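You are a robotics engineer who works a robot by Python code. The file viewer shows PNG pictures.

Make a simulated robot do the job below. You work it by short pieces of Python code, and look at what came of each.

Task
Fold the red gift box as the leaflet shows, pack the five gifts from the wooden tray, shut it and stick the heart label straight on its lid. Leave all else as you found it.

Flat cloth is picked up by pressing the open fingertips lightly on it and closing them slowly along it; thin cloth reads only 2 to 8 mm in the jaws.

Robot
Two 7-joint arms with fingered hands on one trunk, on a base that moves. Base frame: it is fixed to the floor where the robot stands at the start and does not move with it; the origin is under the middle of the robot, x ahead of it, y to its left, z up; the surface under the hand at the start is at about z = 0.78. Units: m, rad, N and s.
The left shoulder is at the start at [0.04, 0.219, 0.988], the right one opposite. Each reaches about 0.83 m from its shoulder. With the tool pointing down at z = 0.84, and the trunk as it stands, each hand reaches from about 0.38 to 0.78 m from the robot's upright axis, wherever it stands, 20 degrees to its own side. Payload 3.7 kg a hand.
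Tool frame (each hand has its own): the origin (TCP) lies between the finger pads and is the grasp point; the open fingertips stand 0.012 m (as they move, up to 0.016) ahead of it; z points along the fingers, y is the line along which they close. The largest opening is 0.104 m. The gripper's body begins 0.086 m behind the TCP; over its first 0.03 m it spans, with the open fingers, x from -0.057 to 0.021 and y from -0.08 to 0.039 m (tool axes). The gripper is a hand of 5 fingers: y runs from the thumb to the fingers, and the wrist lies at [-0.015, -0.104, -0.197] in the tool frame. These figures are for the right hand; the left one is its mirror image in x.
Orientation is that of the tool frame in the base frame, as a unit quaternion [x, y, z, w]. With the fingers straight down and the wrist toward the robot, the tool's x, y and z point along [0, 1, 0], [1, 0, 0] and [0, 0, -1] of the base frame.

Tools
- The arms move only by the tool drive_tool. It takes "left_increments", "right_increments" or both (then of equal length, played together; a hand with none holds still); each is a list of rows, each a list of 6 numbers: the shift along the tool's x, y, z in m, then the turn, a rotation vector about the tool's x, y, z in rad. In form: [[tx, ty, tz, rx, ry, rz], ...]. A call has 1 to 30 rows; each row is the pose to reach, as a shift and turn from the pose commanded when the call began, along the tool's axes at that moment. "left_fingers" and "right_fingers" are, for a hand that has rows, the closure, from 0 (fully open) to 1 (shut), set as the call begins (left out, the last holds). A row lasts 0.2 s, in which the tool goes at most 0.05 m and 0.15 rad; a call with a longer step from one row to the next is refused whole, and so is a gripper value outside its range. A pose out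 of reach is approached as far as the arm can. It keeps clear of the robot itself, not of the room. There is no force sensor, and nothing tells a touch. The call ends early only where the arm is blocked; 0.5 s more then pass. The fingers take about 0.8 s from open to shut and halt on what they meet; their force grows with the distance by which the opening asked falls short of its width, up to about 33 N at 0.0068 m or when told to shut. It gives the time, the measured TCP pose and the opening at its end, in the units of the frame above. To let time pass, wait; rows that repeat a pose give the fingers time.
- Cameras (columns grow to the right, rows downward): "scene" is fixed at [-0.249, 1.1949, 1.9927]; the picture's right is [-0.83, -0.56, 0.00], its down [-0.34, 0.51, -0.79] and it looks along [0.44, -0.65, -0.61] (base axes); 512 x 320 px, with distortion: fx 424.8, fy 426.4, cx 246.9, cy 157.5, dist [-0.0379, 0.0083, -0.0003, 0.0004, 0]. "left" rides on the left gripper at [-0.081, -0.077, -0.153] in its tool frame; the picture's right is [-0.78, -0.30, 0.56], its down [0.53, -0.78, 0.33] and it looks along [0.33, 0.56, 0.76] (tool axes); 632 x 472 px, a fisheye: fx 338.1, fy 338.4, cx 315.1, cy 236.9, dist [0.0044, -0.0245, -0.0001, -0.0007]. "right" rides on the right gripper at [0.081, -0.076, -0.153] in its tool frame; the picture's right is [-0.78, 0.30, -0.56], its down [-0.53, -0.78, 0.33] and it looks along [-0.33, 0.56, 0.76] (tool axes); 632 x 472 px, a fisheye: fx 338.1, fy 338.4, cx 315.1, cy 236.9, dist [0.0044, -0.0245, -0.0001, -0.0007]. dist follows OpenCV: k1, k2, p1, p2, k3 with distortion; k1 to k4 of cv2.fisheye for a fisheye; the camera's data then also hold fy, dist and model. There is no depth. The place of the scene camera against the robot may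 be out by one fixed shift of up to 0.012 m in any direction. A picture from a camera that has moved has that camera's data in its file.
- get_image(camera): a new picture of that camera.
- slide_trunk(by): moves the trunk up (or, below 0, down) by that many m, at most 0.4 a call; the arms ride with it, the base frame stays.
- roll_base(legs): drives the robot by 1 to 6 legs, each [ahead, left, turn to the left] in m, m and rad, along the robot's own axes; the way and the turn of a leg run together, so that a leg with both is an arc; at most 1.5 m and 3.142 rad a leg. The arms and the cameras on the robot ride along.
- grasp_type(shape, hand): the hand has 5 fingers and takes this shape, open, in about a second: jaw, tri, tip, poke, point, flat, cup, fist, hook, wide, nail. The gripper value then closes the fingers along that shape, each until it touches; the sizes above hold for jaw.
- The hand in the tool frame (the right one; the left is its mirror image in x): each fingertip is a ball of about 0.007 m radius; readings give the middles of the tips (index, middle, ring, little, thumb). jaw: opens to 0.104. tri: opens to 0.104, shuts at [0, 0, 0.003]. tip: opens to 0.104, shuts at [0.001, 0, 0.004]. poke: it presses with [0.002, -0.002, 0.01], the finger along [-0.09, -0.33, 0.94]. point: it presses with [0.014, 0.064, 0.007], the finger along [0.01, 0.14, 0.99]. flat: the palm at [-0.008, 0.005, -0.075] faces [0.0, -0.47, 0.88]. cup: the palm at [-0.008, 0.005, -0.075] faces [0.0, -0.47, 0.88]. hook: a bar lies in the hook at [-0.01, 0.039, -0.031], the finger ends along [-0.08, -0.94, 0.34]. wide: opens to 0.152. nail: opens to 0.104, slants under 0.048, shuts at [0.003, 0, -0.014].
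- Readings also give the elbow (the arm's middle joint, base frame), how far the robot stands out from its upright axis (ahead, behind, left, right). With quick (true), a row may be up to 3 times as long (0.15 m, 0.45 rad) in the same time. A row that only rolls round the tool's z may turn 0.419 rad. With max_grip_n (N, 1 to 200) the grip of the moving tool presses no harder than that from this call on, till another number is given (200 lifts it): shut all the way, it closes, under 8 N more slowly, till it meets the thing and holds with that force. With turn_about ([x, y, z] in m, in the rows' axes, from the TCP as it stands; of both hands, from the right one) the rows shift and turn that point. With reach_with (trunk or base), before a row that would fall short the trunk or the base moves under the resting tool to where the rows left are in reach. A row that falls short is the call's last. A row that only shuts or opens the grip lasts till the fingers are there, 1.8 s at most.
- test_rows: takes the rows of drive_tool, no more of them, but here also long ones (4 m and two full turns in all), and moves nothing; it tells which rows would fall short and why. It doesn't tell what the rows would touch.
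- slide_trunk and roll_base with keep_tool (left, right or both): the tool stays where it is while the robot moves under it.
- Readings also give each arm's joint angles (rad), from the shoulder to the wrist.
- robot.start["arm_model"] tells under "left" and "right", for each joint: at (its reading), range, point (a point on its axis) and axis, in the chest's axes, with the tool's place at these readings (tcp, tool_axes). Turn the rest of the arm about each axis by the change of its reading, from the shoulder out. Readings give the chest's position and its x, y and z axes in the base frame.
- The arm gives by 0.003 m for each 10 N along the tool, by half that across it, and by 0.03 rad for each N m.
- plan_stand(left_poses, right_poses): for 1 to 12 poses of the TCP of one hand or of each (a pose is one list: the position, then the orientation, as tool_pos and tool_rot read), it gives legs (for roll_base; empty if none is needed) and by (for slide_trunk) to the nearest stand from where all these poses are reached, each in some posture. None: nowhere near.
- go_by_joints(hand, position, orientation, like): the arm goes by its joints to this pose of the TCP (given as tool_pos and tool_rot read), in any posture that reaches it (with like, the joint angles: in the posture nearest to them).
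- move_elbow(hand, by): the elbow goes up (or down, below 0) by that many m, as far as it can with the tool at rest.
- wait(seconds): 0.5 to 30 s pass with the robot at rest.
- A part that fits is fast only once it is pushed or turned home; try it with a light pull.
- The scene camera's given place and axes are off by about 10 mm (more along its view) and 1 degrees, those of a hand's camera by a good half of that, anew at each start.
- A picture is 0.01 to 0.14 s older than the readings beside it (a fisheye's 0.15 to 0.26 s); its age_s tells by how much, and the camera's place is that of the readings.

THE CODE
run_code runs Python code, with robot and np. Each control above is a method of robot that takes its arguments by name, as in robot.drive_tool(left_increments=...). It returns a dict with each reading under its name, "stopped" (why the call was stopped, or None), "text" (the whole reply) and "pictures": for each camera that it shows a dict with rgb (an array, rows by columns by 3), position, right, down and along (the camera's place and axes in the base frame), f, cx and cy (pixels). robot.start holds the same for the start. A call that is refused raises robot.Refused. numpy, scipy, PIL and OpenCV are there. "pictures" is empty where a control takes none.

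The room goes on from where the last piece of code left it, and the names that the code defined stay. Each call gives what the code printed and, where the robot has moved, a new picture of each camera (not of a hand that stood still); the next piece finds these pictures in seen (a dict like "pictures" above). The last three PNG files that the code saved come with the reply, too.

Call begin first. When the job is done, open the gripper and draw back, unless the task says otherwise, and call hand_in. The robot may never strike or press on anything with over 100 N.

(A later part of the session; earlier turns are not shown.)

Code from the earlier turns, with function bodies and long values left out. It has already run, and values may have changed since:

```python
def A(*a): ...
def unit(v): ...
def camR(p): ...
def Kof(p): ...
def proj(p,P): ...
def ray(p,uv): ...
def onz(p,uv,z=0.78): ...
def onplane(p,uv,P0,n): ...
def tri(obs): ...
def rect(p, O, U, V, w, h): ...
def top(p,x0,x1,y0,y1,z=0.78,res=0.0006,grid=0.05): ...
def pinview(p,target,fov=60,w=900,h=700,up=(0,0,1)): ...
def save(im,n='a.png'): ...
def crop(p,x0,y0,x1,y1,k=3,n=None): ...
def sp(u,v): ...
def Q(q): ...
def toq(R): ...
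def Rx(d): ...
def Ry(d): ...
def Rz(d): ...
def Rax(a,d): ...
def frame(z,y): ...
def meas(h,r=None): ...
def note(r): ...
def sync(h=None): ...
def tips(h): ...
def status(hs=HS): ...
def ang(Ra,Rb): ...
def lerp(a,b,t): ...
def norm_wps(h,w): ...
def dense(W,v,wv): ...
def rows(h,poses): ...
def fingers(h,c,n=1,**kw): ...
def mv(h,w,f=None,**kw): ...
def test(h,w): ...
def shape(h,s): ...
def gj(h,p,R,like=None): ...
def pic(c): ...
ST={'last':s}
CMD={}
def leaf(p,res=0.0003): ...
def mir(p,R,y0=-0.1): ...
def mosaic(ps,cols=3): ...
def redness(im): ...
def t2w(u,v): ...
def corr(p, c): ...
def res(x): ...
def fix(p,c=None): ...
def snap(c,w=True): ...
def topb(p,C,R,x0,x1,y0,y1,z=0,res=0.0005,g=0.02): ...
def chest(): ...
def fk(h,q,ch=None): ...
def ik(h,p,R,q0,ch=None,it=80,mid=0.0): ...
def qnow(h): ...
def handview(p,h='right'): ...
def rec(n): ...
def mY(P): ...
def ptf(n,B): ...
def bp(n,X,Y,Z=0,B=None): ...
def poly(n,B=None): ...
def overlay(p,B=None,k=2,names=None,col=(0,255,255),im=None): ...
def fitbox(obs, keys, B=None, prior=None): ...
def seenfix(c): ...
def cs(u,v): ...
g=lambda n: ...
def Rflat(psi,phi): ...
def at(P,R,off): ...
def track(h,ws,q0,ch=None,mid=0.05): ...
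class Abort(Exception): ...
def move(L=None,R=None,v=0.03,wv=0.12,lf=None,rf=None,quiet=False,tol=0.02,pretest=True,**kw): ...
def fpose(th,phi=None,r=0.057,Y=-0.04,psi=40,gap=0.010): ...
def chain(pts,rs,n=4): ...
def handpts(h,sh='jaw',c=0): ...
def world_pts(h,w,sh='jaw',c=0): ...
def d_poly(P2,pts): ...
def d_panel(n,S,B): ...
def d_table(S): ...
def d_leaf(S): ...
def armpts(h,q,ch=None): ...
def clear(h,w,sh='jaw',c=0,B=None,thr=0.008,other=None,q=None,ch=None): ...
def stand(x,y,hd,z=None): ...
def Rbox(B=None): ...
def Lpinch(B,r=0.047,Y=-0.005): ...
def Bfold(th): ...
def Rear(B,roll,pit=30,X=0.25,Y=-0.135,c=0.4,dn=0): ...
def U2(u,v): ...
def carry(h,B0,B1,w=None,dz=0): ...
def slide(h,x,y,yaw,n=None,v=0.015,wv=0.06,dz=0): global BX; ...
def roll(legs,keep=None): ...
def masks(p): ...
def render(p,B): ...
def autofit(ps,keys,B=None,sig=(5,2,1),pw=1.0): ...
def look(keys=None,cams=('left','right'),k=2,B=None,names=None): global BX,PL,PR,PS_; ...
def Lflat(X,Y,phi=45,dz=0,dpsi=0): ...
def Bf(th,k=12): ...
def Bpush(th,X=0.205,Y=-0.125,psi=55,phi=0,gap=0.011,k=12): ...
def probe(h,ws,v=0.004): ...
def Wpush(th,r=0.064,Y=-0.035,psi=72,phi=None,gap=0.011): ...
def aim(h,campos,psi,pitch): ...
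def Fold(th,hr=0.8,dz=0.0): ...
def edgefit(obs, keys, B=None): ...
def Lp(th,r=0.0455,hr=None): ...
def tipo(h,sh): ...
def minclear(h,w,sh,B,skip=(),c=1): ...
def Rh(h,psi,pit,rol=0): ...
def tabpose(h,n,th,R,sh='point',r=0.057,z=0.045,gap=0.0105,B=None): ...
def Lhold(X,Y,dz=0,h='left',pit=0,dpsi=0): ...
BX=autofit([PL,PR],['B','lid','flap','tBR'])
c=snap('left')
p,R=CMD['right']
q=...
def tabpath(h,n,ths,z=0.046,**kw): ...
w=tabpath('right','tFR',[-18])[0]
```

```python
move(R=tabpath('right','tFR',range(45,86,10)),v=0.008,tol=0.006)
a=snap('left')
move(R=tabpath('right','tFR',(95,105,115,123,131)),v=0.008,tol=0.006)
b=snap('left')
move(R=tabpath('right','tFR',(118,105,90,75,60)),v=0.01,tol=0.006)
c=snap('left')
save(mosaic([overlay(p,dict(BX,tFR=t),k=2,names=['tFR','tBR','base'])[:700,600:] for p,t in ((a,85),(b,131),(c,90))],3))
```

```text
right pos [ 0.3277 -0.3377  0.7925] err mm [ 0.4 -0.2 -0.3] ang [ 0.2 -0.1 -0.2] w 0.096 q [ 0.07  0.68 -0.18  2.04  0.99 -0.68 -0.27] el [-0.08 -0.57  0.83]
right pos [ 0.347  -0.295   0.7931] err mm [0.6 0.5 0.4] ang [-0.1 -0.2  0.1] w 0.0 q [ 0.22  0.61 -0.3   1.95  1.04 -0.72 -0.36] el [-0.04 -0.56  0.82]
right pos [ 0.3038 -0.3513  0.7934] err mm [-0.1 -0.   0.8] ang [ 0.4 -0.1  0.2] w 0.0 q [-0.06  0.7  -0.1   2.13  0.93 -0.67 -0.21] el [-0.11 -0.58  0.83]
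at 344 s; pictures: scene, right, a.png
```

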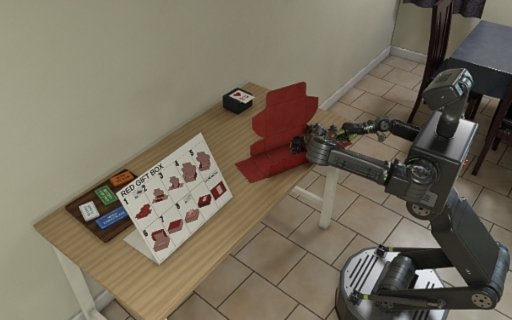

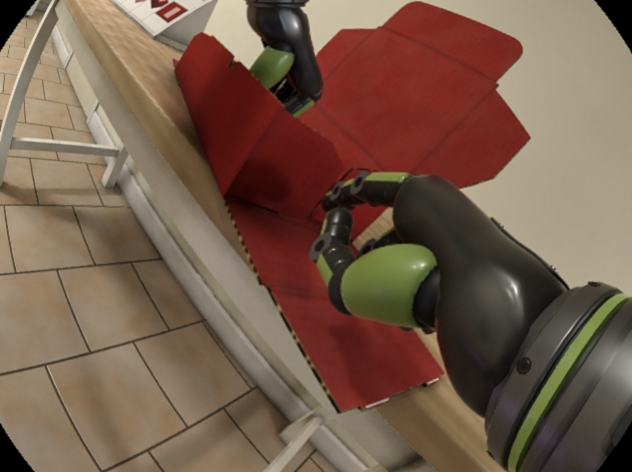

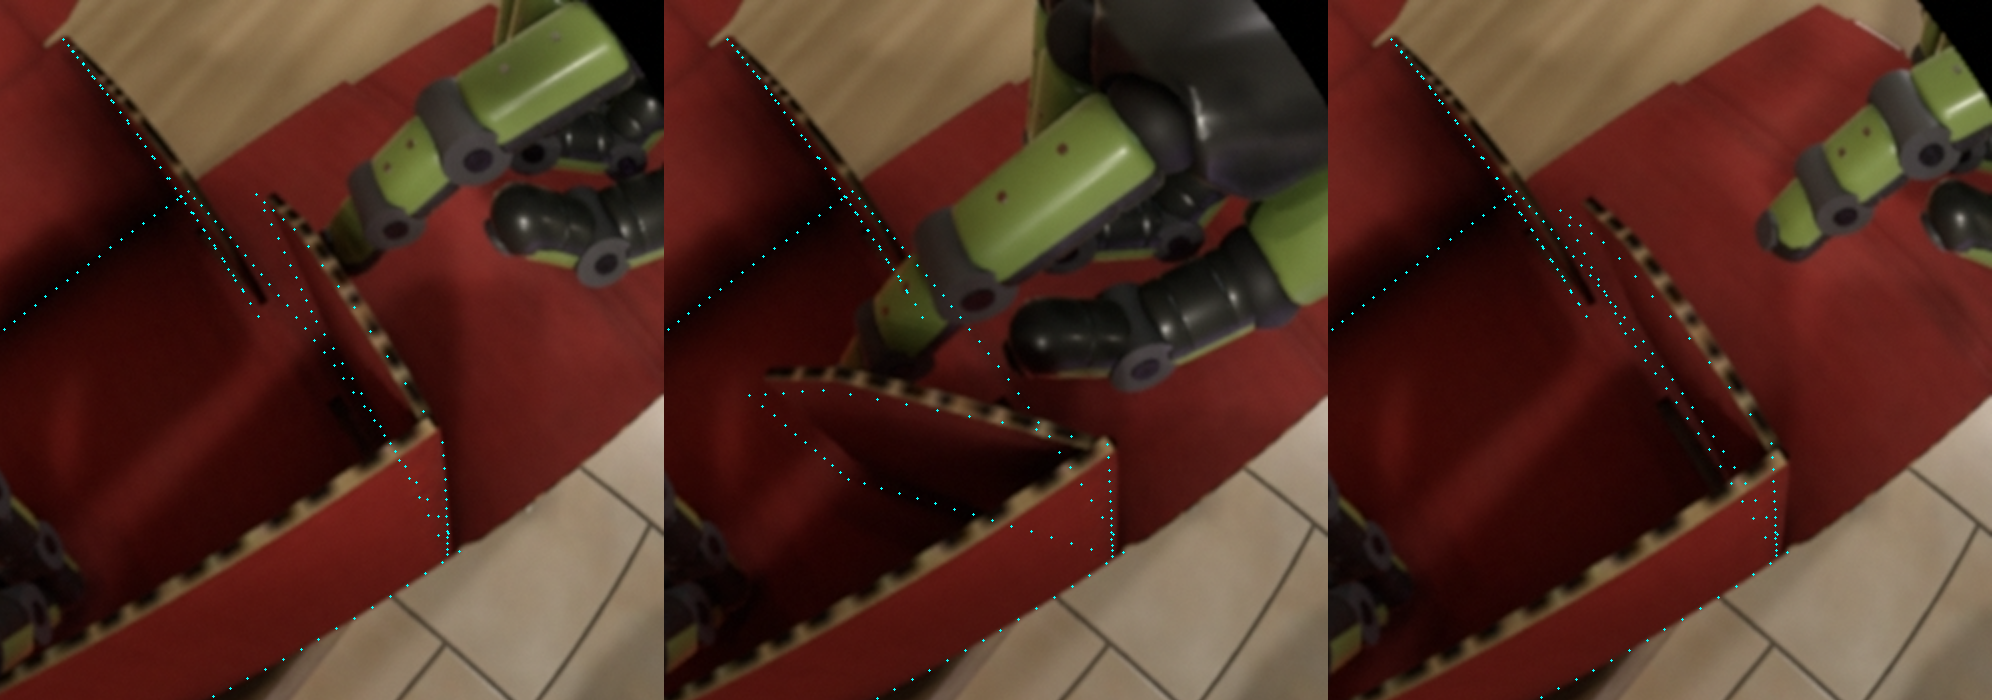

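```python
move(R=tabpath('right','tFR',(80,95,110,120,130,137)),v=0.01,tol=0.006)
note(robot.wait(seconds=0.5))
move(R=tabpath('right','tFR',(120,105,90,75,60)),v=0.01,tol=0.006)
c=snap('left')
save(overlay(c,dict(BX,tFR=90),k=2,names=['tFR','tBR','base'])[:700,600:])
```

```text
right pos [ 0.3466 -0.2893  0.792 ] err mm [ 0.5  0.3 -0.7] ang [0.2 0.  0. ] w 0.0 q [ 0.22  0.61 -0.32  1.94  1.04 -0.72 -0.36] el [-0.04 -0.56  0.82]
right pos [ 0.3041 -0.3519  0.7918] err mm [ 0.2 -0.6 -0.8] ang [-0.  -0.3  0.3] w 0.0001 q [-0.06  0.7  -0.1   2.13  0.93 -0.66 -0.21] el [-0.12 -0.58  0.83]
at 350 s; pictures: scene, a.png
```

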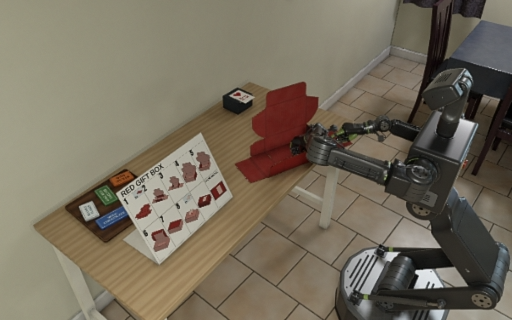

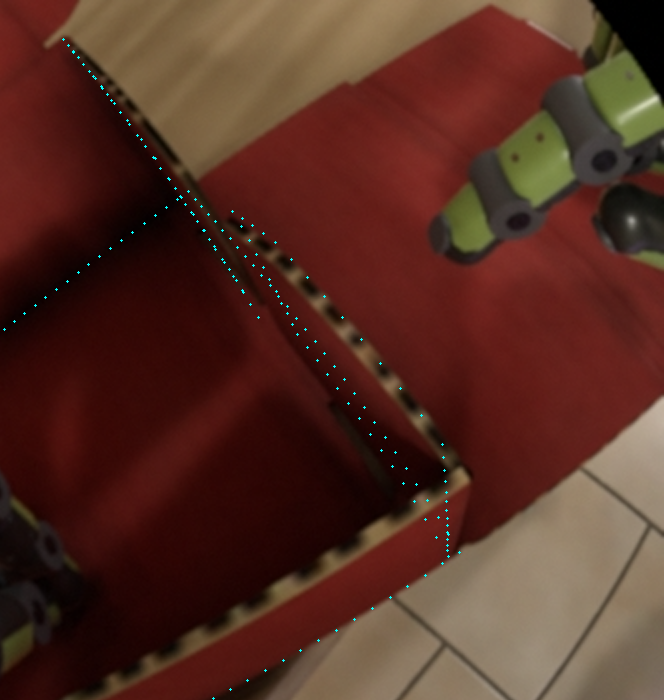

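```python
BX.update(tFR=93,F=86)
p,R=CMD['right']; move(R=[(p+Rbox()@A(0,-0.06,0.03),R),(p+Rbox()@A(0,-0.10,0.13),R)],v=0.025,quiet=True)
move(L=[Lhold(-0.036,-0.015,0.005),Lhold(-0.02,-0.015,0.02),Lhold(-0.02,-0.015,0.12)],v=0.02,quiet=True)
wl=aim('left',[0.22,0.22,1.02],-50,12); print(wl[0],clear('left',wl,'jaw',1,thr=0.02))
move(L=[(CMD['left'][0]+A(-0.03,0.12,0.02),None),wl],v=0.035)
shape('right','jaw'); fingers('right',0.55,quiet=True)
def Rp(th,r=0.0455):
    w=Lpinch(dict(BX,F=th),r=r,Y=0.0); return (w[0],Rz(8)@w[1])
w=Rp(86); up=(w[0]+A(0,0,0.08),w[1])
print(test('right',[(CMD['right'][0]+A(0,0,0.04),None),up]).split('\n')[0])
move(R=[(CMD['right'][0]+A(0.03,0.03,0.04),None),up],v=0.035)
look(['x','y','yaw','F','B','lid'])
```

```text
[0.3509 0.19   0.8864] 
left pos [0.3516 0.1895 0.8857] err mm [ 0.7 -0.5 -0.7] ang [-0.3 -0.1 -0. ] w 0.0001 q [ 1.73  1.3  -1.82  1.56  2.26 -0.83 -0.91] el [-0.02  0.36  1.08]
every row is in reach
right pos [ 0.3662 -0.1455  0.9038] err mm [ 0.5  1.4 -0.5] ang [-0.1  0.4 -0. ] w 0.0472 q [ 1.17  0.04 -1.02  1.63  0.34 -2.02  1.29] el [ 0.18 -0.37  0.96]
fit x=0.4387 y=-0.1849 yaw=-26.1(0.1) F=85.7(7.3) B=88.9(0.4) lid=-7.0(0.5)
at 364 s; pictures: scene, right, left, a.png, b.png
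```

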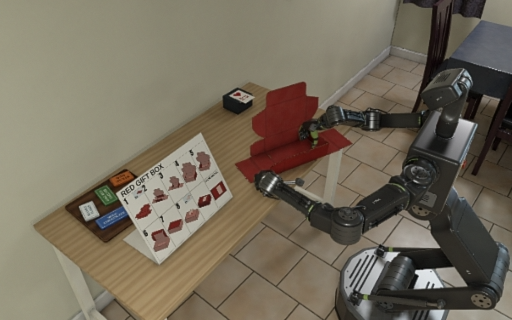

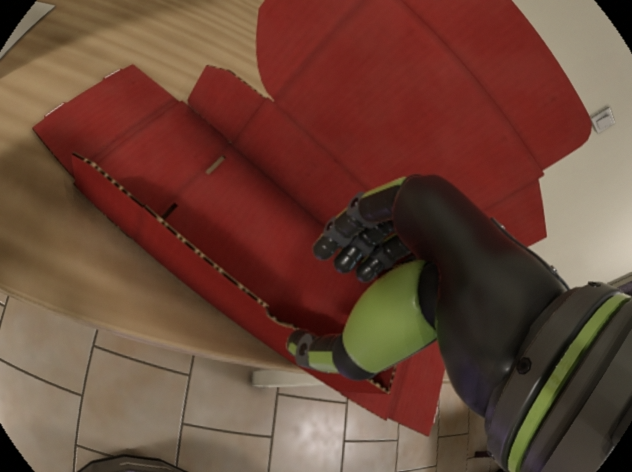

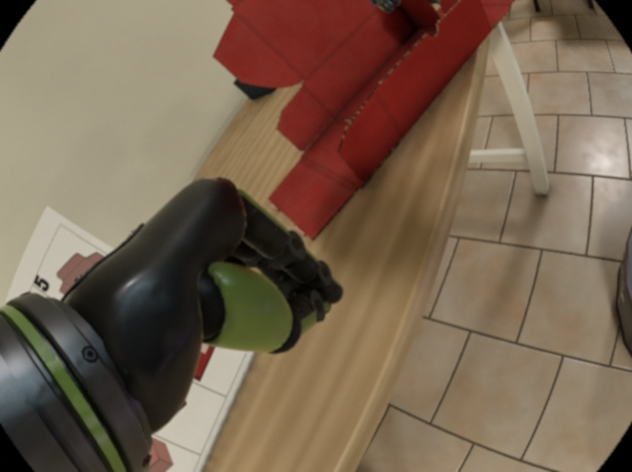

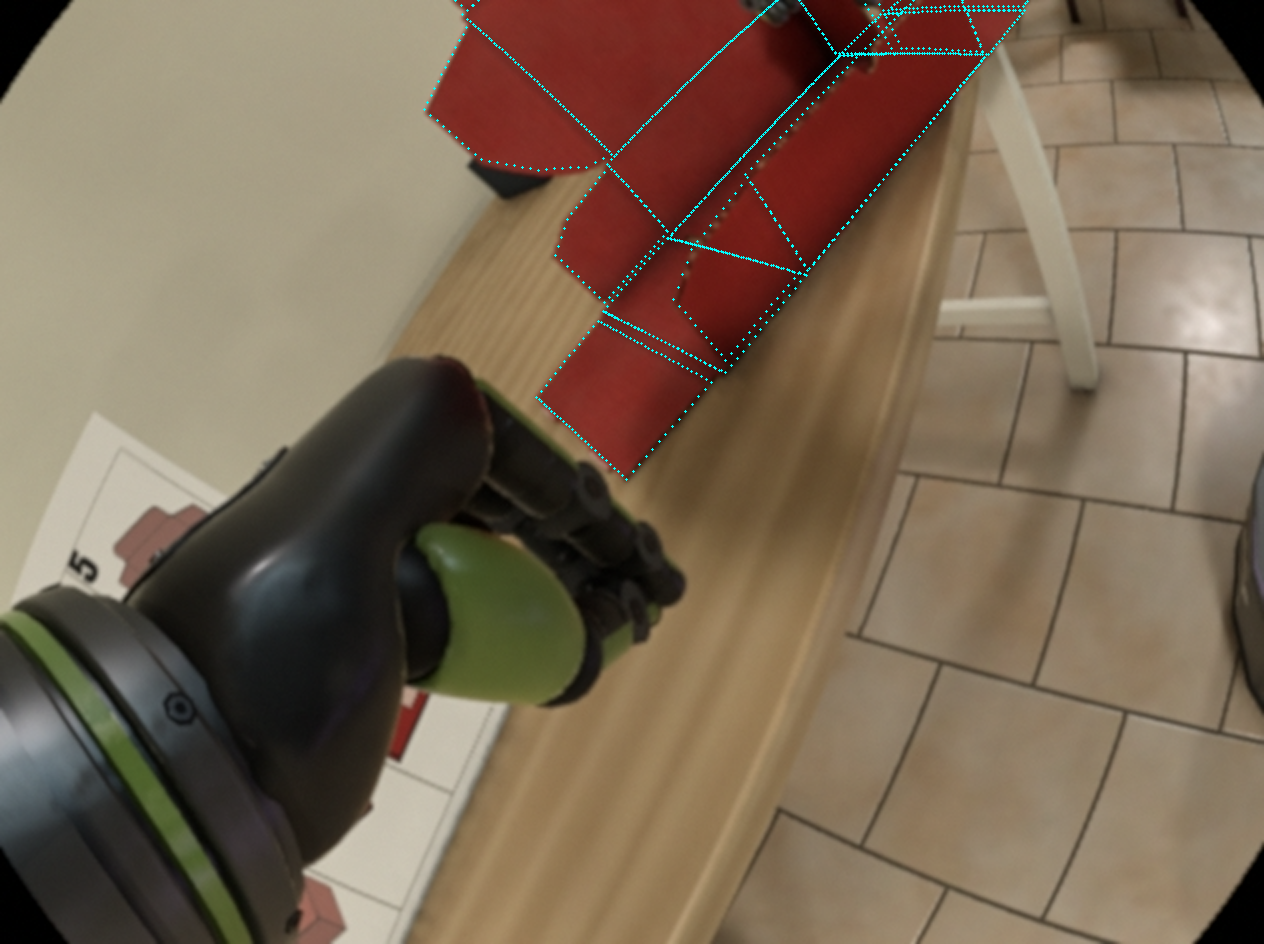

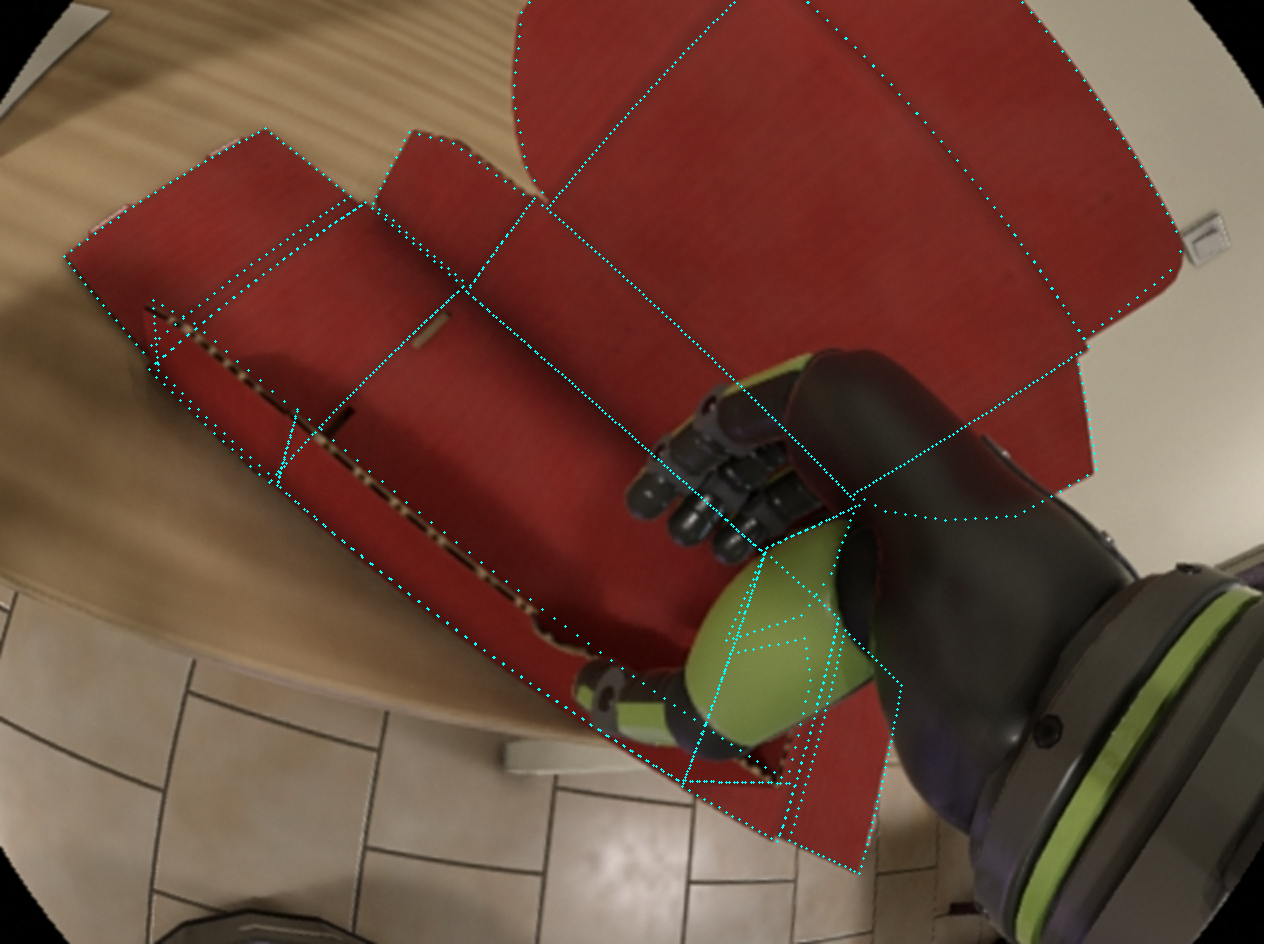

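```python
def elbow(h,by):
    r=note(robot.move_elbow(hand=h,by=by)); status([h])
elbow('right',0.12)
BX['F']=85
move(R=[Rp(85)],v=0.02); fingers('right',1.0,max_grip_n=20,quiet=True); print(ST['last']['right_fingertips'])
slide('right',0.448,-0.17,0,dz=0.0005); slide('right',0.448,-0.15,21)
look(['x','y','yaw','B','lid'])
```

```text
right pos [ 0.3666 -0.1452  0.9043] err mm [ 0.9  1.7 -0. ] ang [-0.1  0.2 -0. ] w 0.0472 q [ 1.6   0.18 -1.53  1.63  0.9  -1.74  1.7 ] el [ 0.2  -0.42  1.08]
right pos [ 0.3642 -0.1484  0.8253] err mm [ 0.6 -0.3  1.1] ang [-0.  -0.1  0. ] w 0.0472 q [ 1.46  0.18 -1.64  1.65  0.74 -1.66  1.79] el [ 0.19 -0.42  1.04]
[[0.0062, 0.0052, 0.0022], [-0.0108, 0.0039, 0.003], [-0.0271, 0.0021, 0.0], [-0.0428, 0.0043, -0.0119], [0.0005, -0.0062, 0.0023]]
right pos [ 0.3633 -0.1702  0.8239] err mm [-1.  -0.2 -0.8] ang [0.1 0.  0. ] w 0.0005 q [ 1.49  0.42 -1.67  1.81  0.74 -1.28  1.42] el [ 0.18 -0.49  1.05]
right pos [ 0.3705 -0.1793  0.8245] err mm [ 0.6  0.7 -0.2] ang [-0.2  0.  -0.1] w 0.0003 q [ 1.5   0.54 -1.68  1.79  0.88 -0.96  0.99] el [ 0.16 -0.52  1.05]
fit x=0.4488 y=-0.1590 yaw=12.8(0.1) B=87.6(0.4) lid=-1.2(0.6)
at 376 s; pictures: scene, right, a.png, b.png
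```

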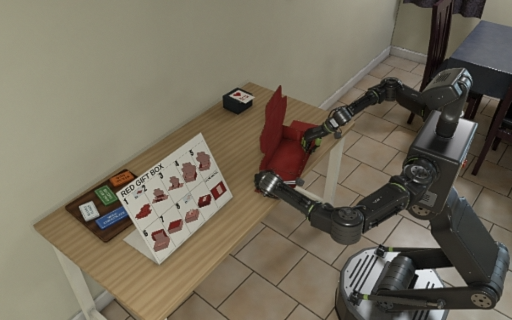

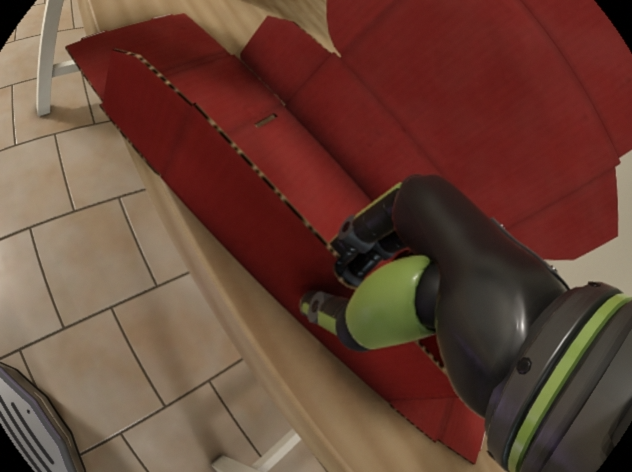

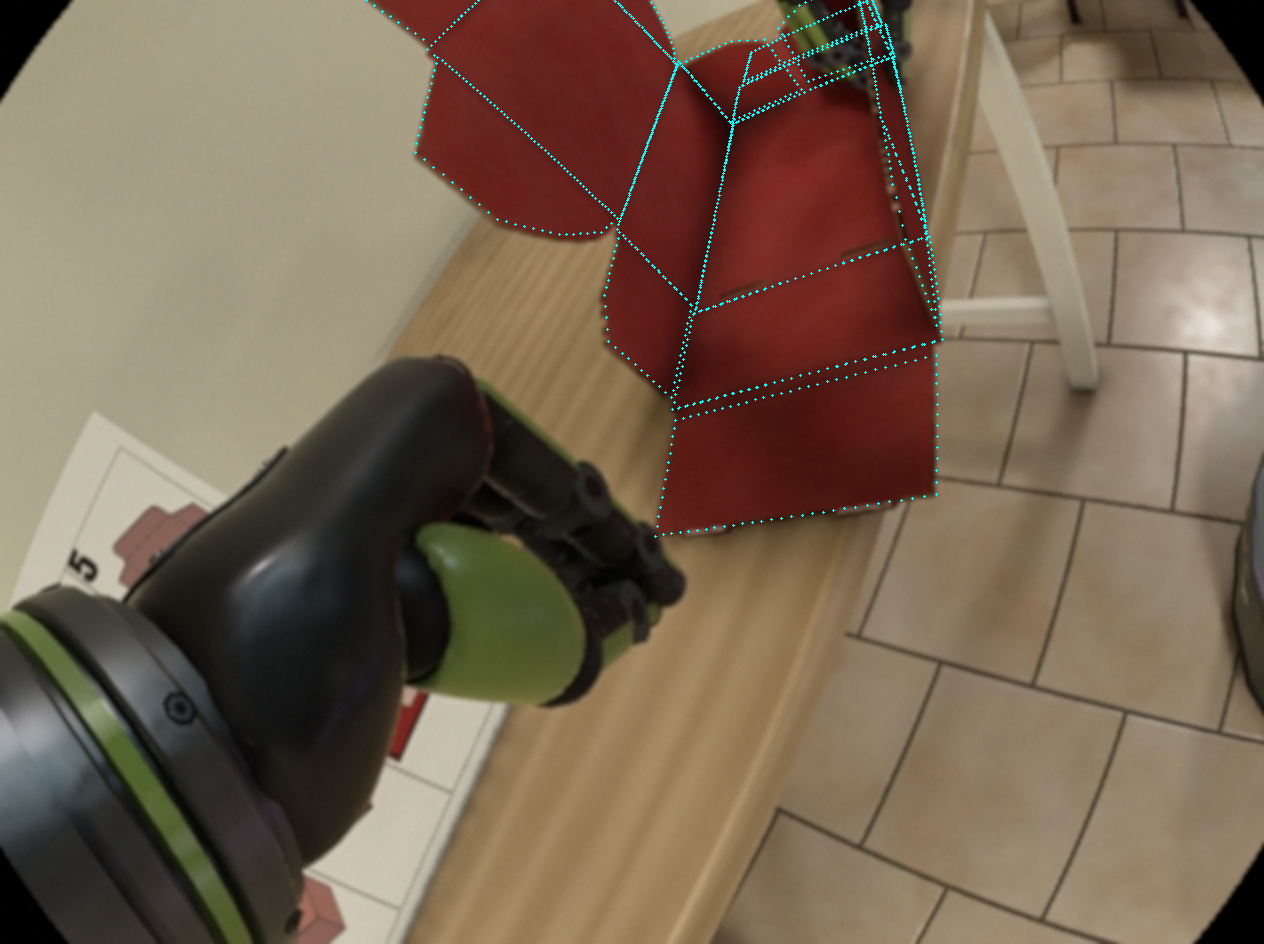

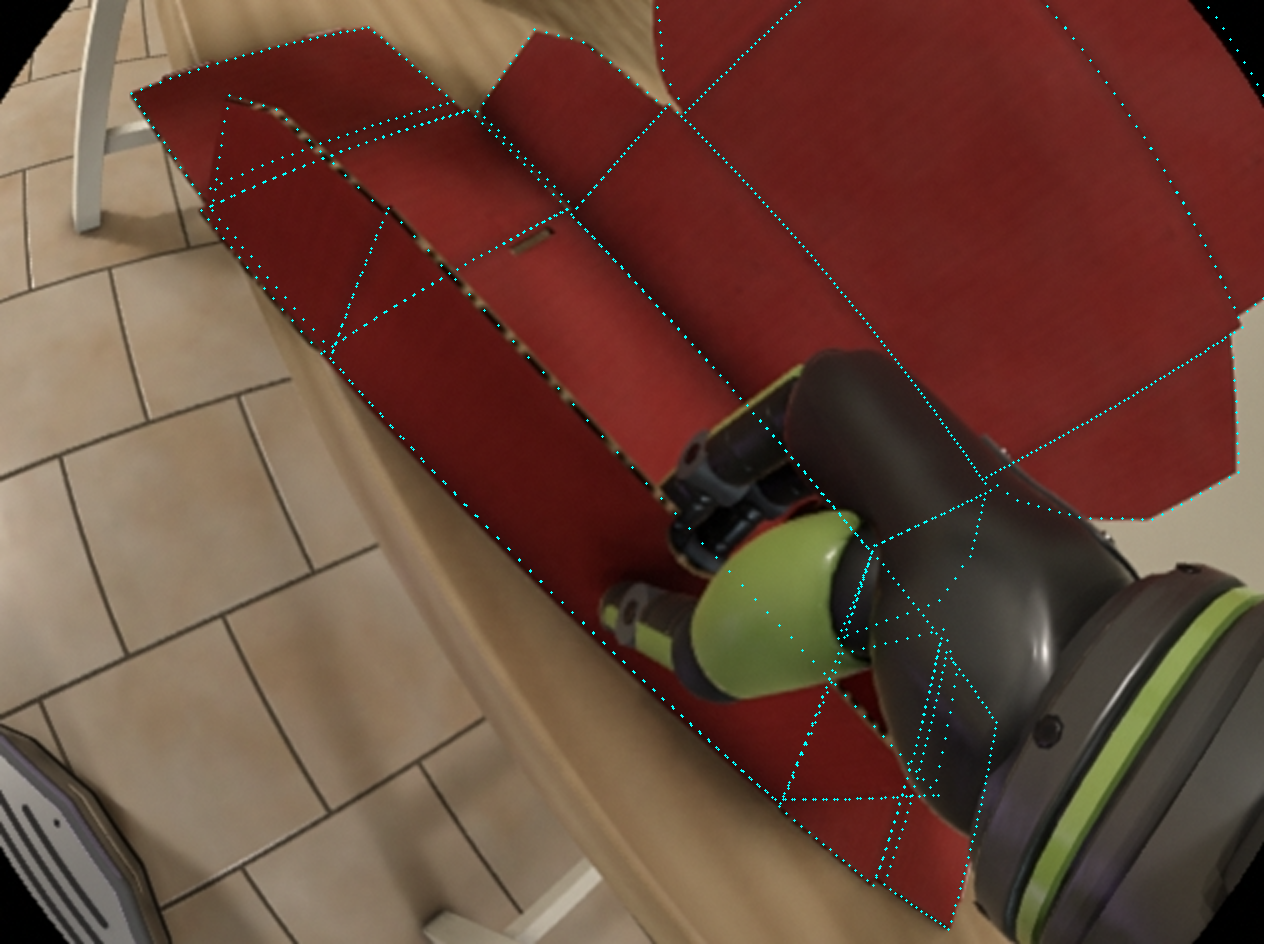

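```python
slide('right',0.446,-0.15,24)
fingers('right',0.55,n=3,quiet=True)
move(R=[(CMD['right'][0]+A(0,0,0.08),None)],v=0.02,quiet=True)
fingers('right',1.0,quiet=True)
shape('left','point')
roll([[0.08,0,0]],keep='both')
look(['x','y','yaw','B','lid'])
```

```text
right pos [ 0.3745 -0.1853  0.8247] err mm [ 1.8  0.6 -0. ] ang [ 0.  -0.1  0.1] w 0.0008 q [ 1.53  0.58 -1.71  1.74  1.07 -0.78  0.68] el [ 0.16 -0.53  1.06]
robot [-0.0801, -0.1573, -0.003] None []
left pos [0.353  0.1906 0.8843] err mm [ 2.1  0.6 -2.1] ang [-0.2  0.  -0. ] w 0.0958 q [ 1.71  1.55 -1.78  1.86  2.14 -0.82 -0.82] el [-0.01  0.38  1.08]
right pos [ 0.3727 -0.1865  0.9025] err mm [ 0.  -0.6 -2.2] ang [ 0.1  0.  -0. ] w 0.0 q [ 1.68  0.68 -1.65  2.08  1.11 -0.98  0.87] el [ 0.22 -0.56  1.11]
fit x=0.4402 y=-0.1391 yaw=34.8(0.1) B=89.1(0.2) lid=-2.9(0.4)
at 388 s; pictures: scene, right, left, a.png, b.png
```

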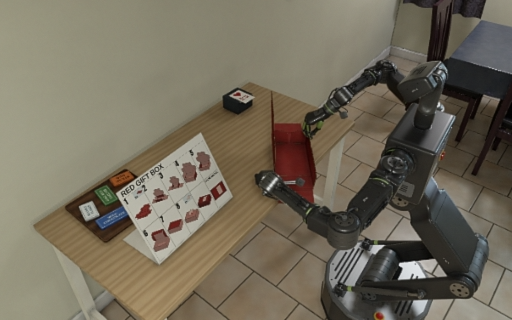

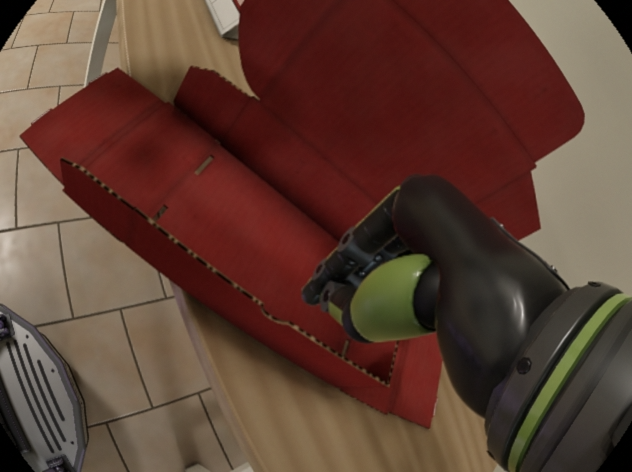

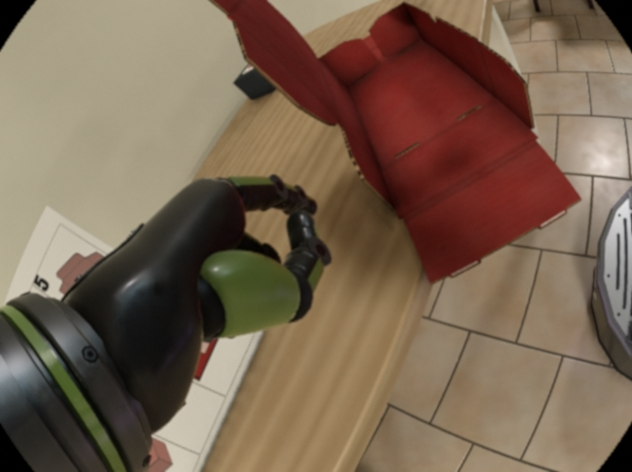

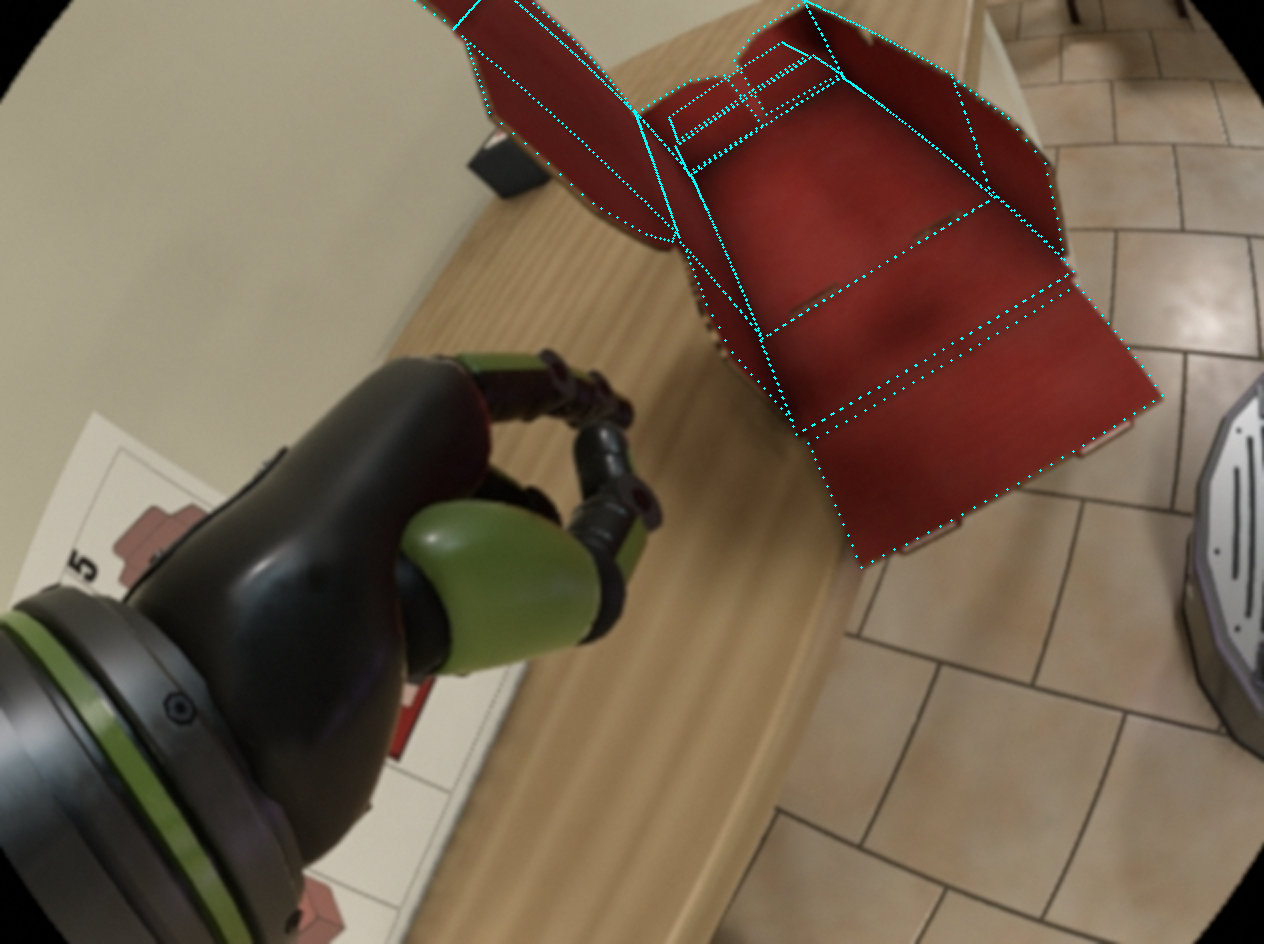

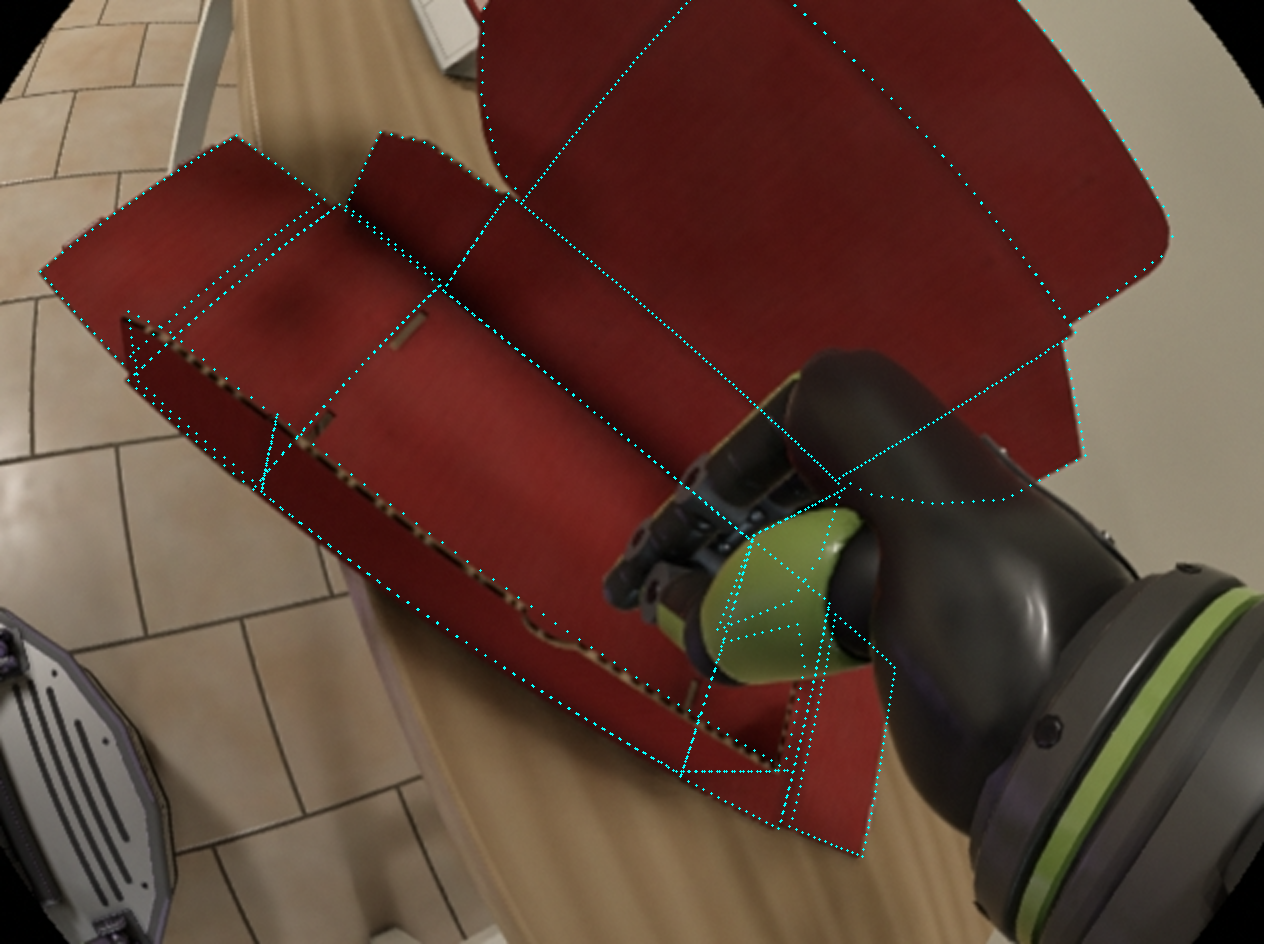

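```python
move(R=[Lhold(0.01,0.005,0.10),Lhold(0.015,0.005,0.03),Lhold(0.036,0.005,0.004),Lhold(0.036,0.005,-0.006)],v=0.012)
PR=snap('right'); save(overlay(PR),'c.png')
w=tabpath('left','tBL',[-20])[0]; print(clear('left',w,'point',thr=0.02))
move(L=[(w[0]+A(0,0,0.04)-w[1][:,2]*0.04,w[1]),w],v=0.025)
move(L=tabpath('left','tBL',range(-5,36,10)),v=0.008,tol=0.006)
look(B=dict(BX,tBL=34))
```

```text
right pos [ 0.4681 -0.1149  0.7937] err mm [ 1.2 -0.4  5.9] ang [ 0.4 -0.5  0.4] w 0.0 q [ 1.5   0.29 -1.75  1.49  1.05 -0.86  0.81] el [ 0.27 -0.45  1.05]
i-tBL:20 t-tBL:20
left pos [0.4064 0.1122 0.7915] err mm [-2.2 -2.1  0.2] ang [-0.   0.1 -0. ] w 0.0958 q [ 0.86  1.31 -1.29  1.71  2.88 -0.43 -1.71] el [0.04 0.36 1.01]
left pos [0.3579 0.0809 0.7933] err mm [-0.8 -2.   1.1] ang [-0.  -0.1 -0. ] w 0.0003 q [ 0.52  1.4  -1.02  1.98  2.88 -0.22 -1.74] el [0.   0.37 1.02]
at 397 s; pictures: scene, right, left, c.png, a.png, b.png
```

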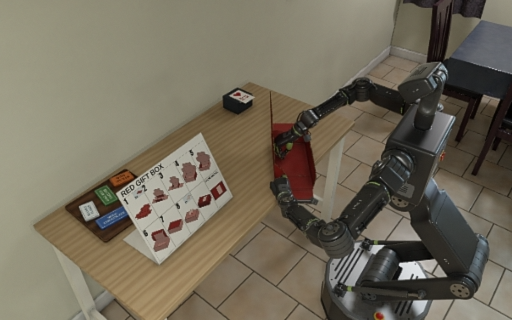

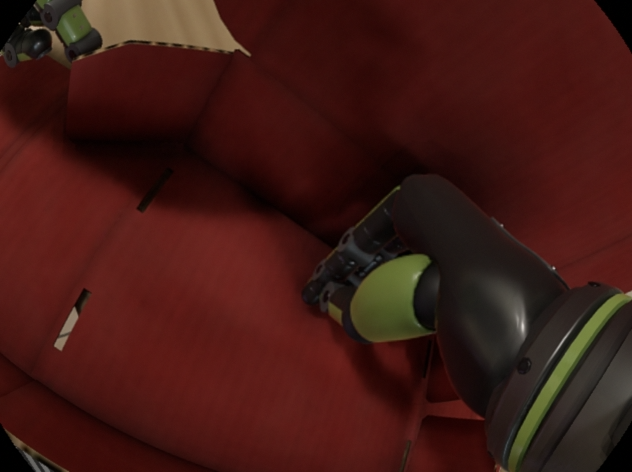

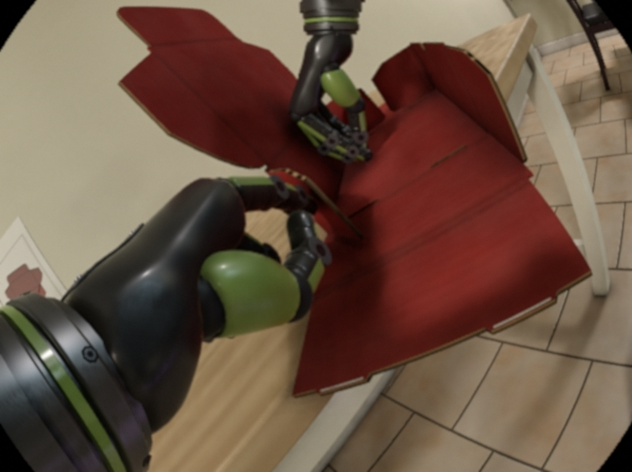

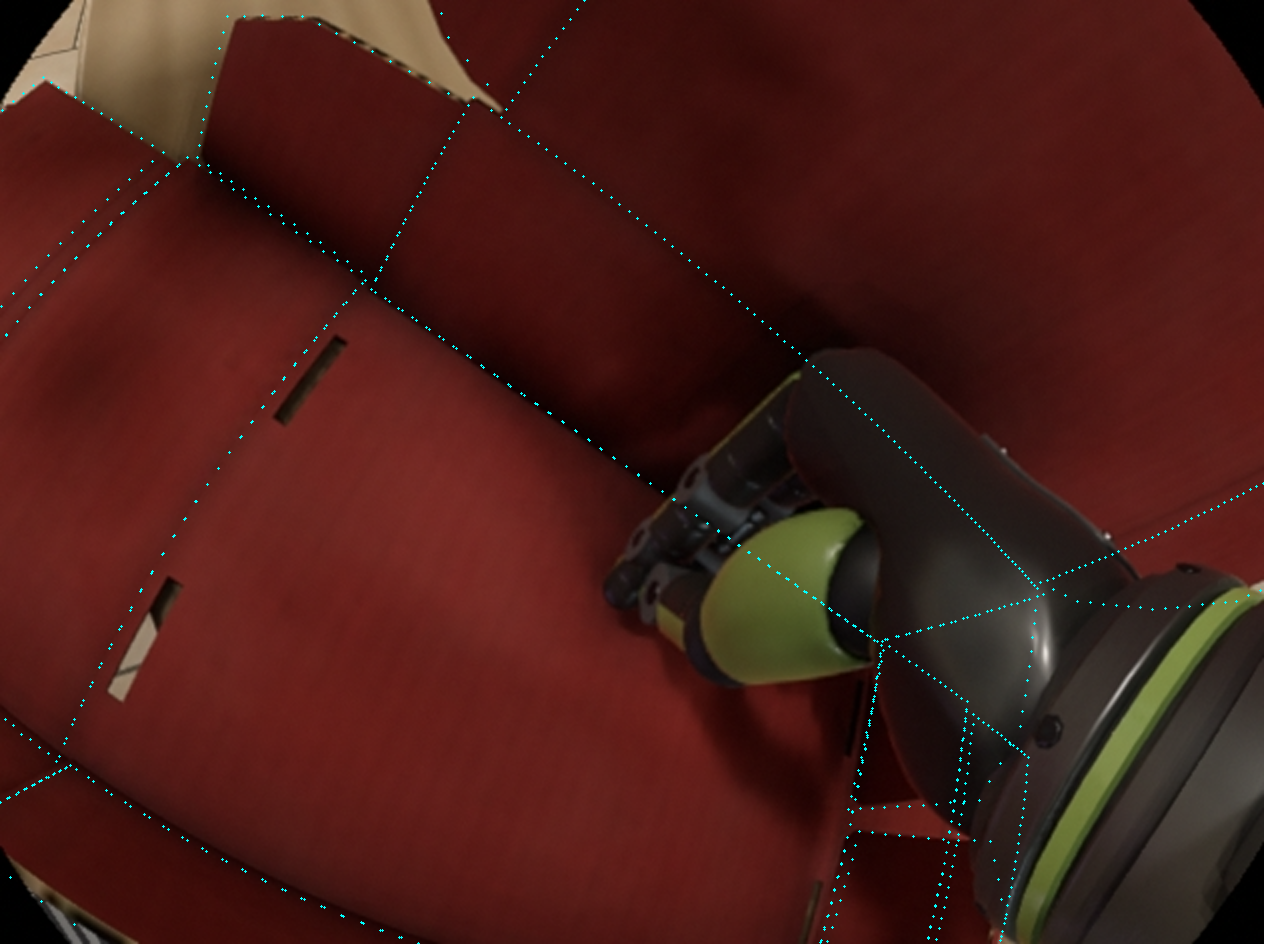

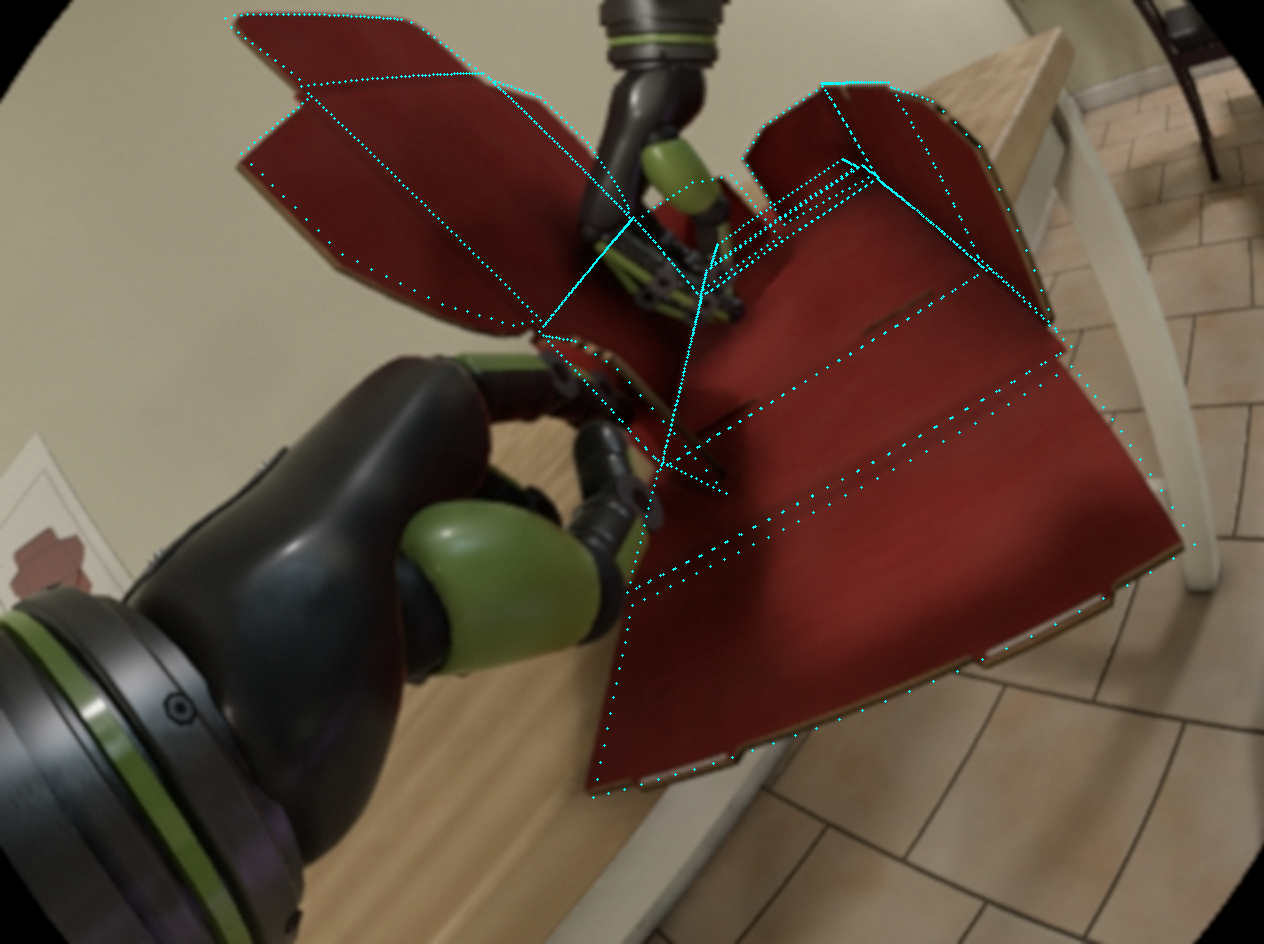

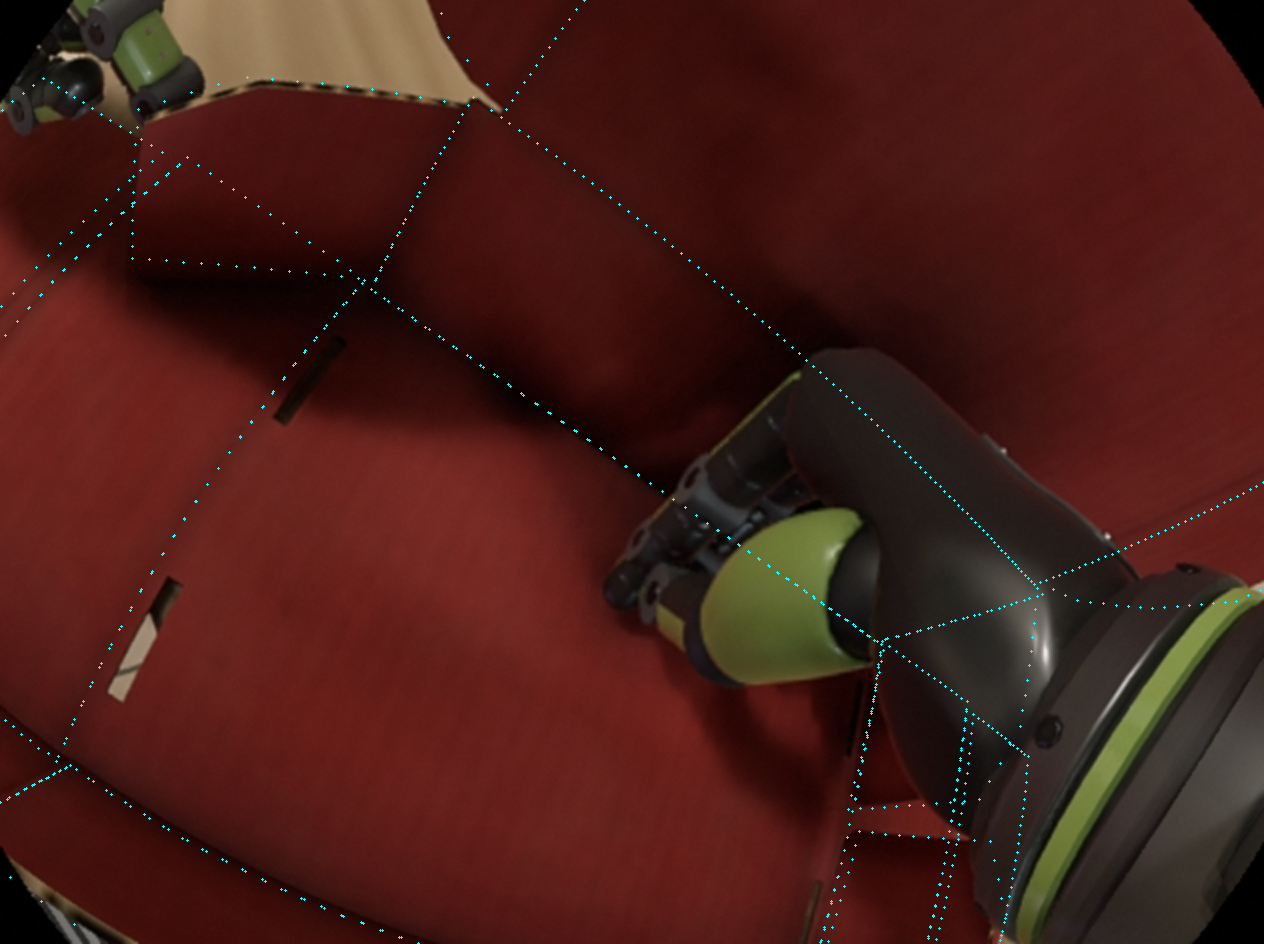

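```python
elbow('left',-0.06)
move(L=tabpath('left','tBL',range(45,86,10)),v=0.008,tol=0.006)
a=snap('right')
move(L=tabpath('left','tBL',(95,105,115,123,130)),v=0.008,tol=0.006)
b=snap('right')
move(L=tabpath('left','tBL',(118,105,90,75,60)),v=0.01,tol=0.006)
c=snap('right')
save(mosaic([overlay(p,dict(BX,tBL=t),k=2,names=['tBL','base'])[:700,:660] for p,t in ((a,85),(b,130),(c,90))],3))
```

```text
left pos [0.3581 0.0809 0.7933] err mm [-0.6 -2.   1.1] ang [-0.2 -0.1 -0.1] w 0.096 q [-0.02  1.21 -0.33  1.97  2.09 -0.38 -1.08] el [-0.03  0.36  0.96]
left pos [0.349  0.0278 0.7945] err mm [-1.7 -1.9  1.7] ang [-0.2  0.1 -0.1] w 0.0 q [ 0.17  1.22 -0.62  2.13  1.11 -0.19 -0.08] el [-0.01  0.35  0.96]
left pos [ 0.3791 -0.0084  0.793 ] err mm [-0.1 -1.6  0.3] ang [-0.1 -0.3 -0.2] w 0.0959 q [ 0.17  0.94 -0.51  2.11  0.83 -0.44  0.06] el [0.01 0.31 0.89]
left pos [0.3483 0.0561 0.7934] err mm [-0.7 -0.7  0.8] ang [ 0.1 -0.1  0.2] w 0.096 q [ 0.18  1.32 -0.64  2.08  1.97 -0.14 -0.89] el [-0.01  0.36  0.99]
at 407 s; pictures: scene, left, a.png
```

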